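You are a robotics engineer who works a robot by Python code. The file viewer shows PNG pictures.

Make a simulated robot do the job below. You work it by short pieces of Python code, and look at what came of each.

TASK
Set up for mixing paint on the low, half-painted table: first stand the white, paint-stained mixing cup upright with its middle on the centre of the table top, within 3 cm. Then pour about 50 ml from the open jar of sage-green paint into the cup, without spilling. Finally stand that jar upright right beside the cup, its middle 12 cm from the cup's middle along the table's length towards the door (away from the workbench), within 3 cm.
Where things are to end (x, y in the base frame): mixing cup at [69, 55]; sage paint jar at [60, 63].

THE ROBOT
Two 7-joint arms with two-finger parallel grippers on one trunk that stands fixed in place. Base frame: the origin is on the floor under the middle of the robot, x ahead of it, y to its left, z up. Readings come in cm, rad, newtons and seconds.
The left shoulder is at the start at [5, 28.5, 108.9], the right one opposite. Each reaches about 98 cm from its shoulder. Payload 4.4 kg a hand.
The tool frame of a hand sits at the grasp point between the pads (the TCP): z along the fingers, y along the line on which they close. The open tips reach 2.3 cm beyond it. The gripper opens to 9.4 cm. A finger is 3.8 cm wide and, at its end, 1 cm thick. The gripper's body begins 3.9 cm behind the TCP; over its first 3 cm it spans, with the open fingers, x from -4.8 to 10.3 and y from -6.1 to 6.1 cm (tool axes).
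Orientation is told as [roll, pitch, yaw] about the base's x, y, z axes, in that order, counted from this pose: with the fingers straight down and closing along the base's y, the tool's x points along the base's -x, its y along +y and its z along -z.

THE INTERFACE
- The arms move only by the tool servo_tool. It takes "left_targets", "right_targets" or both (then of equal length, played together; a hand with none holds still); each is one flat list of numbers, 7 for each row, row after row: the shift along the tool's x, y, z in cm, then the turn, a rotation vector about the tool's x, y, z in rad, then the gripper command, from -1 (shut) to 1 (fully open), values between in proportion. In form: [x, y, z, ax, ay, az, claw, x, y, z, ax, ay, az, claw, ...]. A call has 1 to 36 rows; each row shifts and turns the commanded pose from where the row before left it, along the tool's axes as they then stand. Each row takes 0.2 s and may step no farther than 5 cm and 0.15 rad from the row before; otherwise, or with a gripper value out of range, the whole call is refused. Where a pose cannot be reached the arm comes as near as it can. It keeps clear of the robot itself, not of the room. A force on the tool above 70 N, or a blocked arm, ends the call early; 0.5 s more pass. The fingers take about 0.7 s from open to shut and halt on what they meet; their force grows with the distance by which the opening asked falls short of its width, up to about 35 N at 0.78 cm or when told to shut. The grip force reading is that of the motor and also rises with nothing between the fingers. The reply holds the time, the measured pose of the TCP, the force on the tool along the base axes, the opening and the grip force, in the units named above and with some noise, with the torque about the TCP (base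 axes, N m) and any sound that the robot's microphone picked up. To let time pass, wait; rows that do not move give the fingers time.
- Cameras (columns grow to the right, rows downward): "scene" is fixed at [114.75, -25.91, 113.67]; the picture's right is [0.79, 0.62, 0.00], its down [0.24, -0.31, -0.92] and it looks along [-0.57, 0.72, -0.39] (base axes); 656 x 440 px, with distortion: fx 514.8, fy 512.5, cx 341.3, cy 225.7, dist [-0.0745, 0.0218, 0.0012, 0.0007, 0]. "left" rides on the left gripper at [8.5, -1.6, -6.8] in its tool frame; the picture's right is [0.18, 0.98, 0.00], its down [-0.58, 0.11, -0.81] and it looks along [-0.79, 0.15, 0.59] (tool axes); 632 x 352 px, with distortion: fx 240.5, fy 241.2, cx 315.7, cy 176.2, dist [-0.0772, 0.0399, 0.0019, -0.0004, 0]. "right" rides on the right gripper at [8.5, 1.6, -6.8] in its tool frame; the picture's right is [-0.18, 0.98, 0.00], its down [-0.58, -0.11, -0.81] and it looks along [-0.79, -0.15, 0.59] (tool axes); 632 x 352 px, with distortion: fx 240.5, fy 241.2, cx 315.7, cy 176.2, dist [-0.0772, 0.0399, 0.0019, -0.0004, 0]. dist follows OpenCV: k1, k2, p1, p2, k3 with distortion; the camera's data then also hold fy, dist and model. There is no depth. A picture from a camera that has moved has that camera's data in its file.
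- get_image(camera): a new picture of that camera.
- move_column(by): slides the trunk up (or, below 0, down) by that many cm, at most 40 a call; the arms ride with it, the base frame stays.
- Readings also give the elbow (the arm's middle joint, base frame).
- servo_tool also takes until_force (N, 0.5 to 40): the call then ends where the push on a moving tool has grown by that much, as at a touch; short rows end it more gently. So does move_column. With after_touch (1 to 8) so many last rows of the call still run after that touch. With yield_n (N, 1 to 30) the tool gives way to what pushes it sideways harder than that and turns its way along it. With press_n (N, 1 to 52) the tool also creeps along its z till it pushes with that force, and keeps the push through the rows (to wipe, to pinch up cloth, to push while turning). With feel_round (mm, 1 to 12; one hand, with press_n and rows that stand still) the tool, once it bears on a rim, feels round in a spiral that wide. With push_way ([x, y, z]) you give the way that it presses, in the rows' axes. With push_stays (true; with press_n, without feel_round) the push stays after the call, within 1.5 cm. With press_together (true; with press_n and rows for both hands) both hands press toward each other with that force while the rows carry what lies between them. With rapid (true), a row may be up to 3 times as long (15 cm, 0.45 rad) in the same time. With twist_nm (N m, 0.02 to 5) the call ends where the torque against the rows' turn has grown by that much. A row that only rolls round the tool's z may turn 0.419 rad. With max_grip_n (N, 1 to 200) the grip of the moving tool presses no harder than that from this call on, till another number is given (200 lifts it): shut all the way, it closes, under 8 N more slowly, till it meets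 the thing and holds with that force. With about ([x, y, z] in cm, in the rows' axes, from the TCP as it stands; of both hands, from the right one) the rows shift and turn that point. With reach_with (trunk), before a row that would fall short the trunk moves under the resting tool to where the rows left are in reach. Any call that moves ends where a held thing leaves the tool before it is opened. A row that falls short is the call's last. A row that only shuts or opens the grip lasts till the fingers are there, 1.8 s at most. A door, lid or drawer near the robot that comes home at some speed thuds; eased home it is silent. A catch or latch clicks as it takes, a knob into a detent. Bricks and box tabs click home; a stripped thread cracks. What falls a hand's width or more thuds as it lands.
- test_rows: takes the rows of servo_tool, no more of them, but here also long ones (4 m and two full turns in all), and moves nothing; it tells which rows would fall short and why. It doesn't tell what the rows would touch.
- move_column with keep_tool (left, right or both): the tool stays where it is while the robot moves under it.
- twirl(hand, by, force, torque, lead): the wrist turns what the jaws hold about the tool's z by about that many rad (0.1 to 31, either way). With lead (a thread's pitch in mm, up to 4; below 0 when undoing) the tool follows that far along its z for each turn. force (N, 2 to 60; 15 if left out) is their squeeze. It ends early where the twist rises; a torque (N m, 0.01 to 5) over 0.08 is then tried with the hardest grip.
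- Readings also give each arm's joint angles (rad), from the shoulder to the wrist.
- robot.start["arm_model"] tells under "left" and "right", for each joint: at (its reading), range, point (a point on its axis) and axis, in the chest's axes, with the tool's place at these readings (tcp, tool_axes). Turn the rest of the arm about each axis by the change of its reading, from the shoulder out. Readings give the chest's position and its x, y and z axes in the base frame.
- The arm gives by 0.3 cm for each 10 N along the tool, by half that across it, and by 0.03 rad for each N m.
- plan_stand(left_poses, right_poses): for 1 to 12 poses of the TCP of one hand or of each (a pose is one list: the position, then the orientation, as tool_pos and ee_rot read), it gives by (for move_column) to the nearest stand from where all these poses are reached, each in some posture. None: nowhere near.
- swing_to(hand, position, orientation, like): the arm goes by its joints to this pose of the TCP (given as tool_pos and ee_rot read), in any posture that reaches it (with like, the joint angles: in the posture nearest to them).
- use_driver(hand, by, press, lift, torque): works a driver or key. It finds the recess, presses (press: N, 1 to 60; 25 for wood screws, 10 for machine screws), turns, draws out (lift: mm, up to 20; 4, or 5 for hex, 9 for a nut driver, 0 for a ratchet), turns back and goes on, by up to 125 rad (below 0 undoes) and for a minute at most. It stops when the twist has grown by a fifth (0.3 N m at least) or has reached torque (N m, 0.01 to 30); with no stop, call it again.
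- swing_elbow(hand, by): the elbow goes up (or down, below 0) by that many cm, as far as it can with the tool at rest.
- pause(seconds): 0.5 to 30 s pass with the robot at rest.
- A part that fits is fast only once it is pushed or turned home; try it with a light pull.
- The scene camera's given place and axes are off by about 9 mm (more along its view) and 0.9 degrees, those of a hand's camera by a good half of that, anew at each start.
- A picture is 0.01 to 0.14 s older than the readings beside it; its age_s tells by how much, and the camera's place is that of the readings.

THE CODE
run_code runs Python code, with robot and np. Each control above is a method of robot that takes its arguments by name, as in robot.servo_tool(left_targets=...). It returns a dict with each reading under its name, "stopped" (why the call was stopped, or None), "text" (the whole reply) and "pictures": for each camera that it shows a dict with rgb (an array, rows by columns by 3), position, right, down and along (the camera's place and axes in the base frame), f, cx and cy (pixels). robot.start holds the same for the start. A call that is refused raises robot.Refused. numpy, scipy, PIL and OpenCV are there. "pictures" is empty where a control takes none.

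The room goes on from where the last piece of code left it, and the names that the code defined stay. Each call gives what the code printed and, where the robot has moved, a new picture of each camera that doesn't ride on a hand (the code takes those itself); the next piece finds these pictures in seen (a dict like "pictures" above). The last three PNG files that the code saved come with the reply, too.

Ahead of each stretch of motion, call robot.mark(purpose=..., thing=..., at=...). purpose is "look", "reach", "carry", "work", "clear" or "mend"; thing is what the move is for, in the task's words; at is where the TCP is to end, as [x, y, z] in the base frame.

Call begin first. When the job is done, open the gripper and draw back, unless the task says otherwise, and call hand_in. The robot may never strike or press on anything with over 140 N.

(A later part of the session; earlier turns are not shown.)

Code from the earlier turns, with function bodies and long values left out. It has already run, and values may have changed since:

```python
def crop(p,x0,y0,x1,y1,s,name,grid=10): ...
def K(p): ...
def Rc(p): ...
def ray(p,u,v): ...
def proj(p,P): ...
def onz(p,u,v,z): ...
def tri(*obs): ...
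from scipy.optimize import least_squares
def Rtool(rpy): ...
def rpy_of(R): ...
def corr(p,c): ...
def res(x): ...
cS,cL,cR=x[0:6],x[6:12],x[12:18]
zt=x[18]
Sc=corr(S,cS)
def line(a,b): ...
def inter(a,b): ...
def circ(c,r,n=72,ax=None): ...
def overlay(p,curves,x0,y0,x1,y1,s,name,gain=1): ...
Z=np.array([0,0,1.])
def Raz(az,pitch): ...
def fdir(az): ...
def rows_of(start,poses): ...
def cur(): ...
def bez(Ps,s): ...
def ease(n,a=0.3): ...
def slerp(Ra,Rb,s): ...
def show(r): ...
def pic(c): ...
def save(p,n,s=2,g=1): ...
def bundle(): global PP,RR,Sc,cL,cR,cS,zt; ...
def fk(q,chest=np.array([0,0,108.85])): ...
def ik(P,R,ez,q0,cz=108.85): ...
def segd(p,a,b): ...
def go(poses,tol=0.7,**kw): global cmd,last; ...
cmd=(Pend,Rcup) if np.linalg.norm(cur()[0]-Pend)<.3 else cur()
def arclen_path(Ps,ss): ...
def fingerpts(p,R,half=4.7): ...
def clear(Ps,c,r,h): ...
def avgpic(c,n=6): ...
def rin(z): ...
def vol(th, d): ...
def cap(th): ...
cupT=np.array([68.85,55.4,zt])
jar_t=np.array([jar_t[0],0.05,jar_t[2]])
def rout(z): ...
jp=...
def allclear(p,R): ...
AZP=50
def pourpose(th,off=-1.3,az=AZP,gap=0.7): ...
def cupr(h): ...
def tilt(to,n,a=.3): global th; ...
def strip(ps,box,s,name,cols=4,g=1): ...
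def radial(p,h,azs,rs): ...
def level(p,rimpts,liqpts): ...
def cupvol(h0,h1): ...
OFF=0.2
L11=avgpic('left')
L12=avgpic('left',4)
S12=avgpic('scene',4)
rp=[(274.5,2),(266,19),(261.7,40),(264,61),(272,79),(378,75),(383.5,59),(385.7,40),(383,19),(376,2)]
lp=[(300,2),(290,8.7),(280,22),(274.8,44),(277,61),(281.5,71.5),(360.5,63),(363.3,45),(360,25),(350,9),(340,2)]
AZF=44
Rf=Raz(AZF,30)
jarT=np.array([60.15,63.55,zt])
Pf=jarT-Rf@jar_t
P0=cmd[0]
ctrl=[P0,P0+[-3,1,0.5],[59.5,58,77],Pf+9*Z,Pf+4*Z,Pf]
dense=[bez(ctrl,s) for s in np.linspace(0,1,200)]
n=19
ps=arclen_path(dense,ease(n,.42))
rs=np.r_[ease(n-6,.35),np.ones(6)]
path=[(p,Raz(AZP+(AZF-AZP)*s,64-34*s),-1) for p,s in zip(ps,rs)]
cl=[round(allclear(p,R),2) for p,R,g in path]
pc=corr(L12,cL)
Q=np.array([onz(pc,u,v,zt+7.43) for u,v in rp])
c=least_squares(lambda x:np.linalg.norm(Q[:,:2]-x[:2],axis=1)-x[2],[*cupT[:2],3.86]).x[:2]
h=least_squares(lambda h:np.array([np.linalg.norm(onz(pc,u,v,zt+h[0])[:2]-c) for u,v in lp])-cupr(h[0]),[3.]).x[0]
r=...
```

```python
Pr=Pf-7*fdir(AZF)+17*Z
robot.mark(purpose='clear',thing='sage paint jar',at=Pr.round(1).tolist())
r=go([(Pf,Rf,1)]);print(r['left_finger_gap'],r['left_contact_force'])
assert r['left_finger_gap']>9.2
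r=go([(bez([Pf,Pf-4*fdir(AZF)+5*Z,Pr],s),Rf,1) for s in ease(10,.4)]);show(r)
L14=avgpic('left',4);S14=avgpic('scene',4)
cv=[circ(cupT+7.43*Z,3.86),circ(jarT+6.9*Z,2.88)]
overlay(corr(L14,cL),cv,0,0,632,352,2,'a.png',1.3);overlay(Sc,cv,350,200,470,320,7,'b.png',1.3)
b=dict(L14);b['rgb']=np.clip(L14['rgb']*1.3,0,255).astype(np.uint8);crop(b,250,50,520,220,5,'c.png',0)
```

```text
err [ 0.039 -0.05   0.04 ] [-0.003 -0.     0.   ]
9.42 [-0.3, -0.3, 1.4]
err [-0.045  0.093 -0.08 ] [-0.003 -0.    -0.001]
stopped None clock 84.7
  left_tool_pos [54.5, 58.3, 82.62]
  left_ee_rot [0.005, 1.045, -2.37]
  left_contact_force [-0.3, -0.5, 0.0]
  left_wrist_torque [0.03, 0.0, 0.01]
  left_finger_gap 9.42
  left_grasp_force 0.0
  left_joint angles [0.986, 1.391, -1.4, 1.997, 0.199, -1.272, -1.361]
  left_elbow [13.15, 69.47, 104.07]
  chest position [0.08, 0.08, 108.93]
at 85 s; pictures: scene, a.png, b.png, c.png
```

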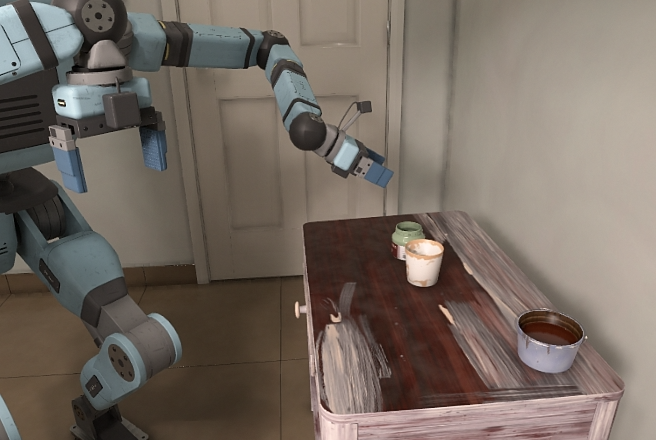

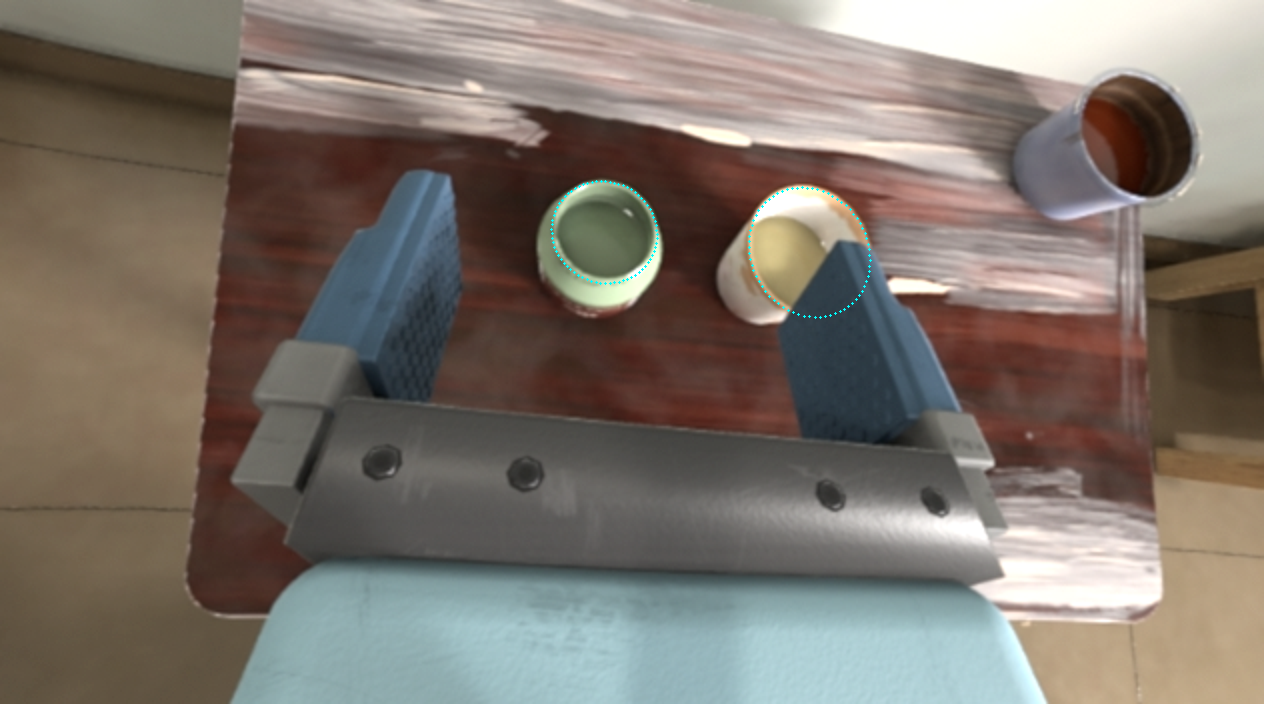

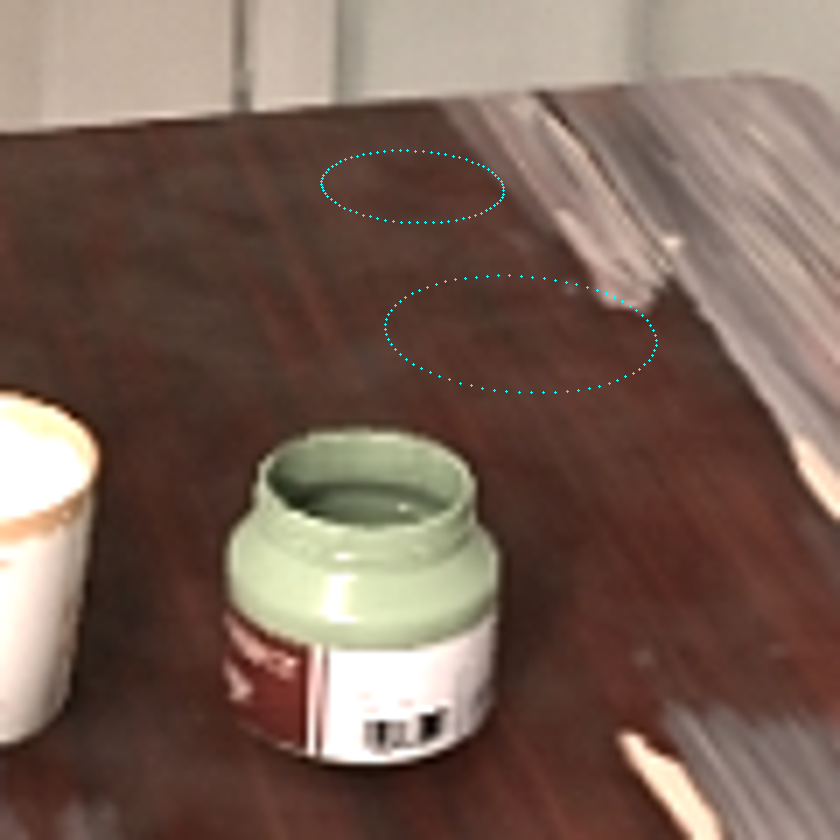

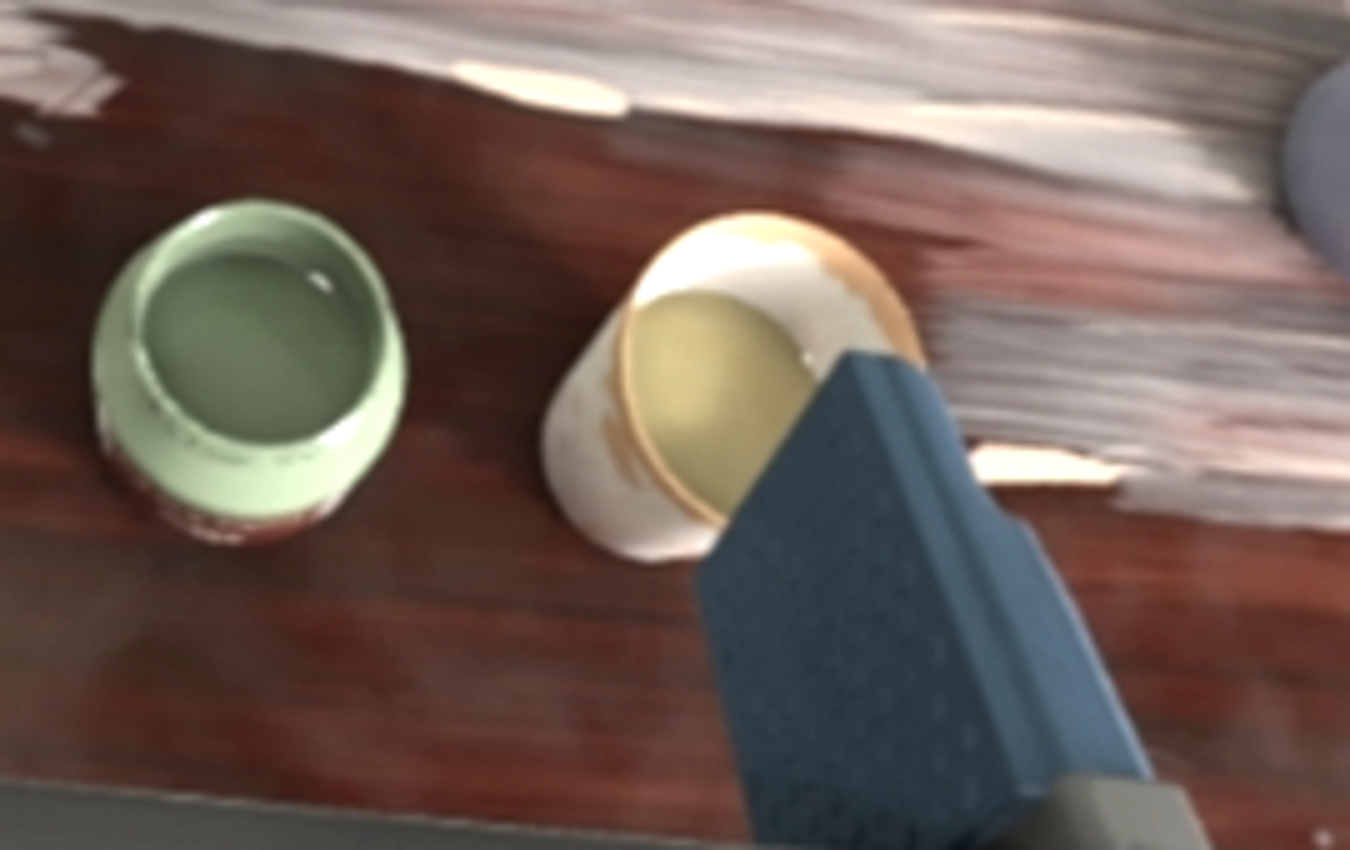

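Request:
hand_in()

```text
Handed in.
```

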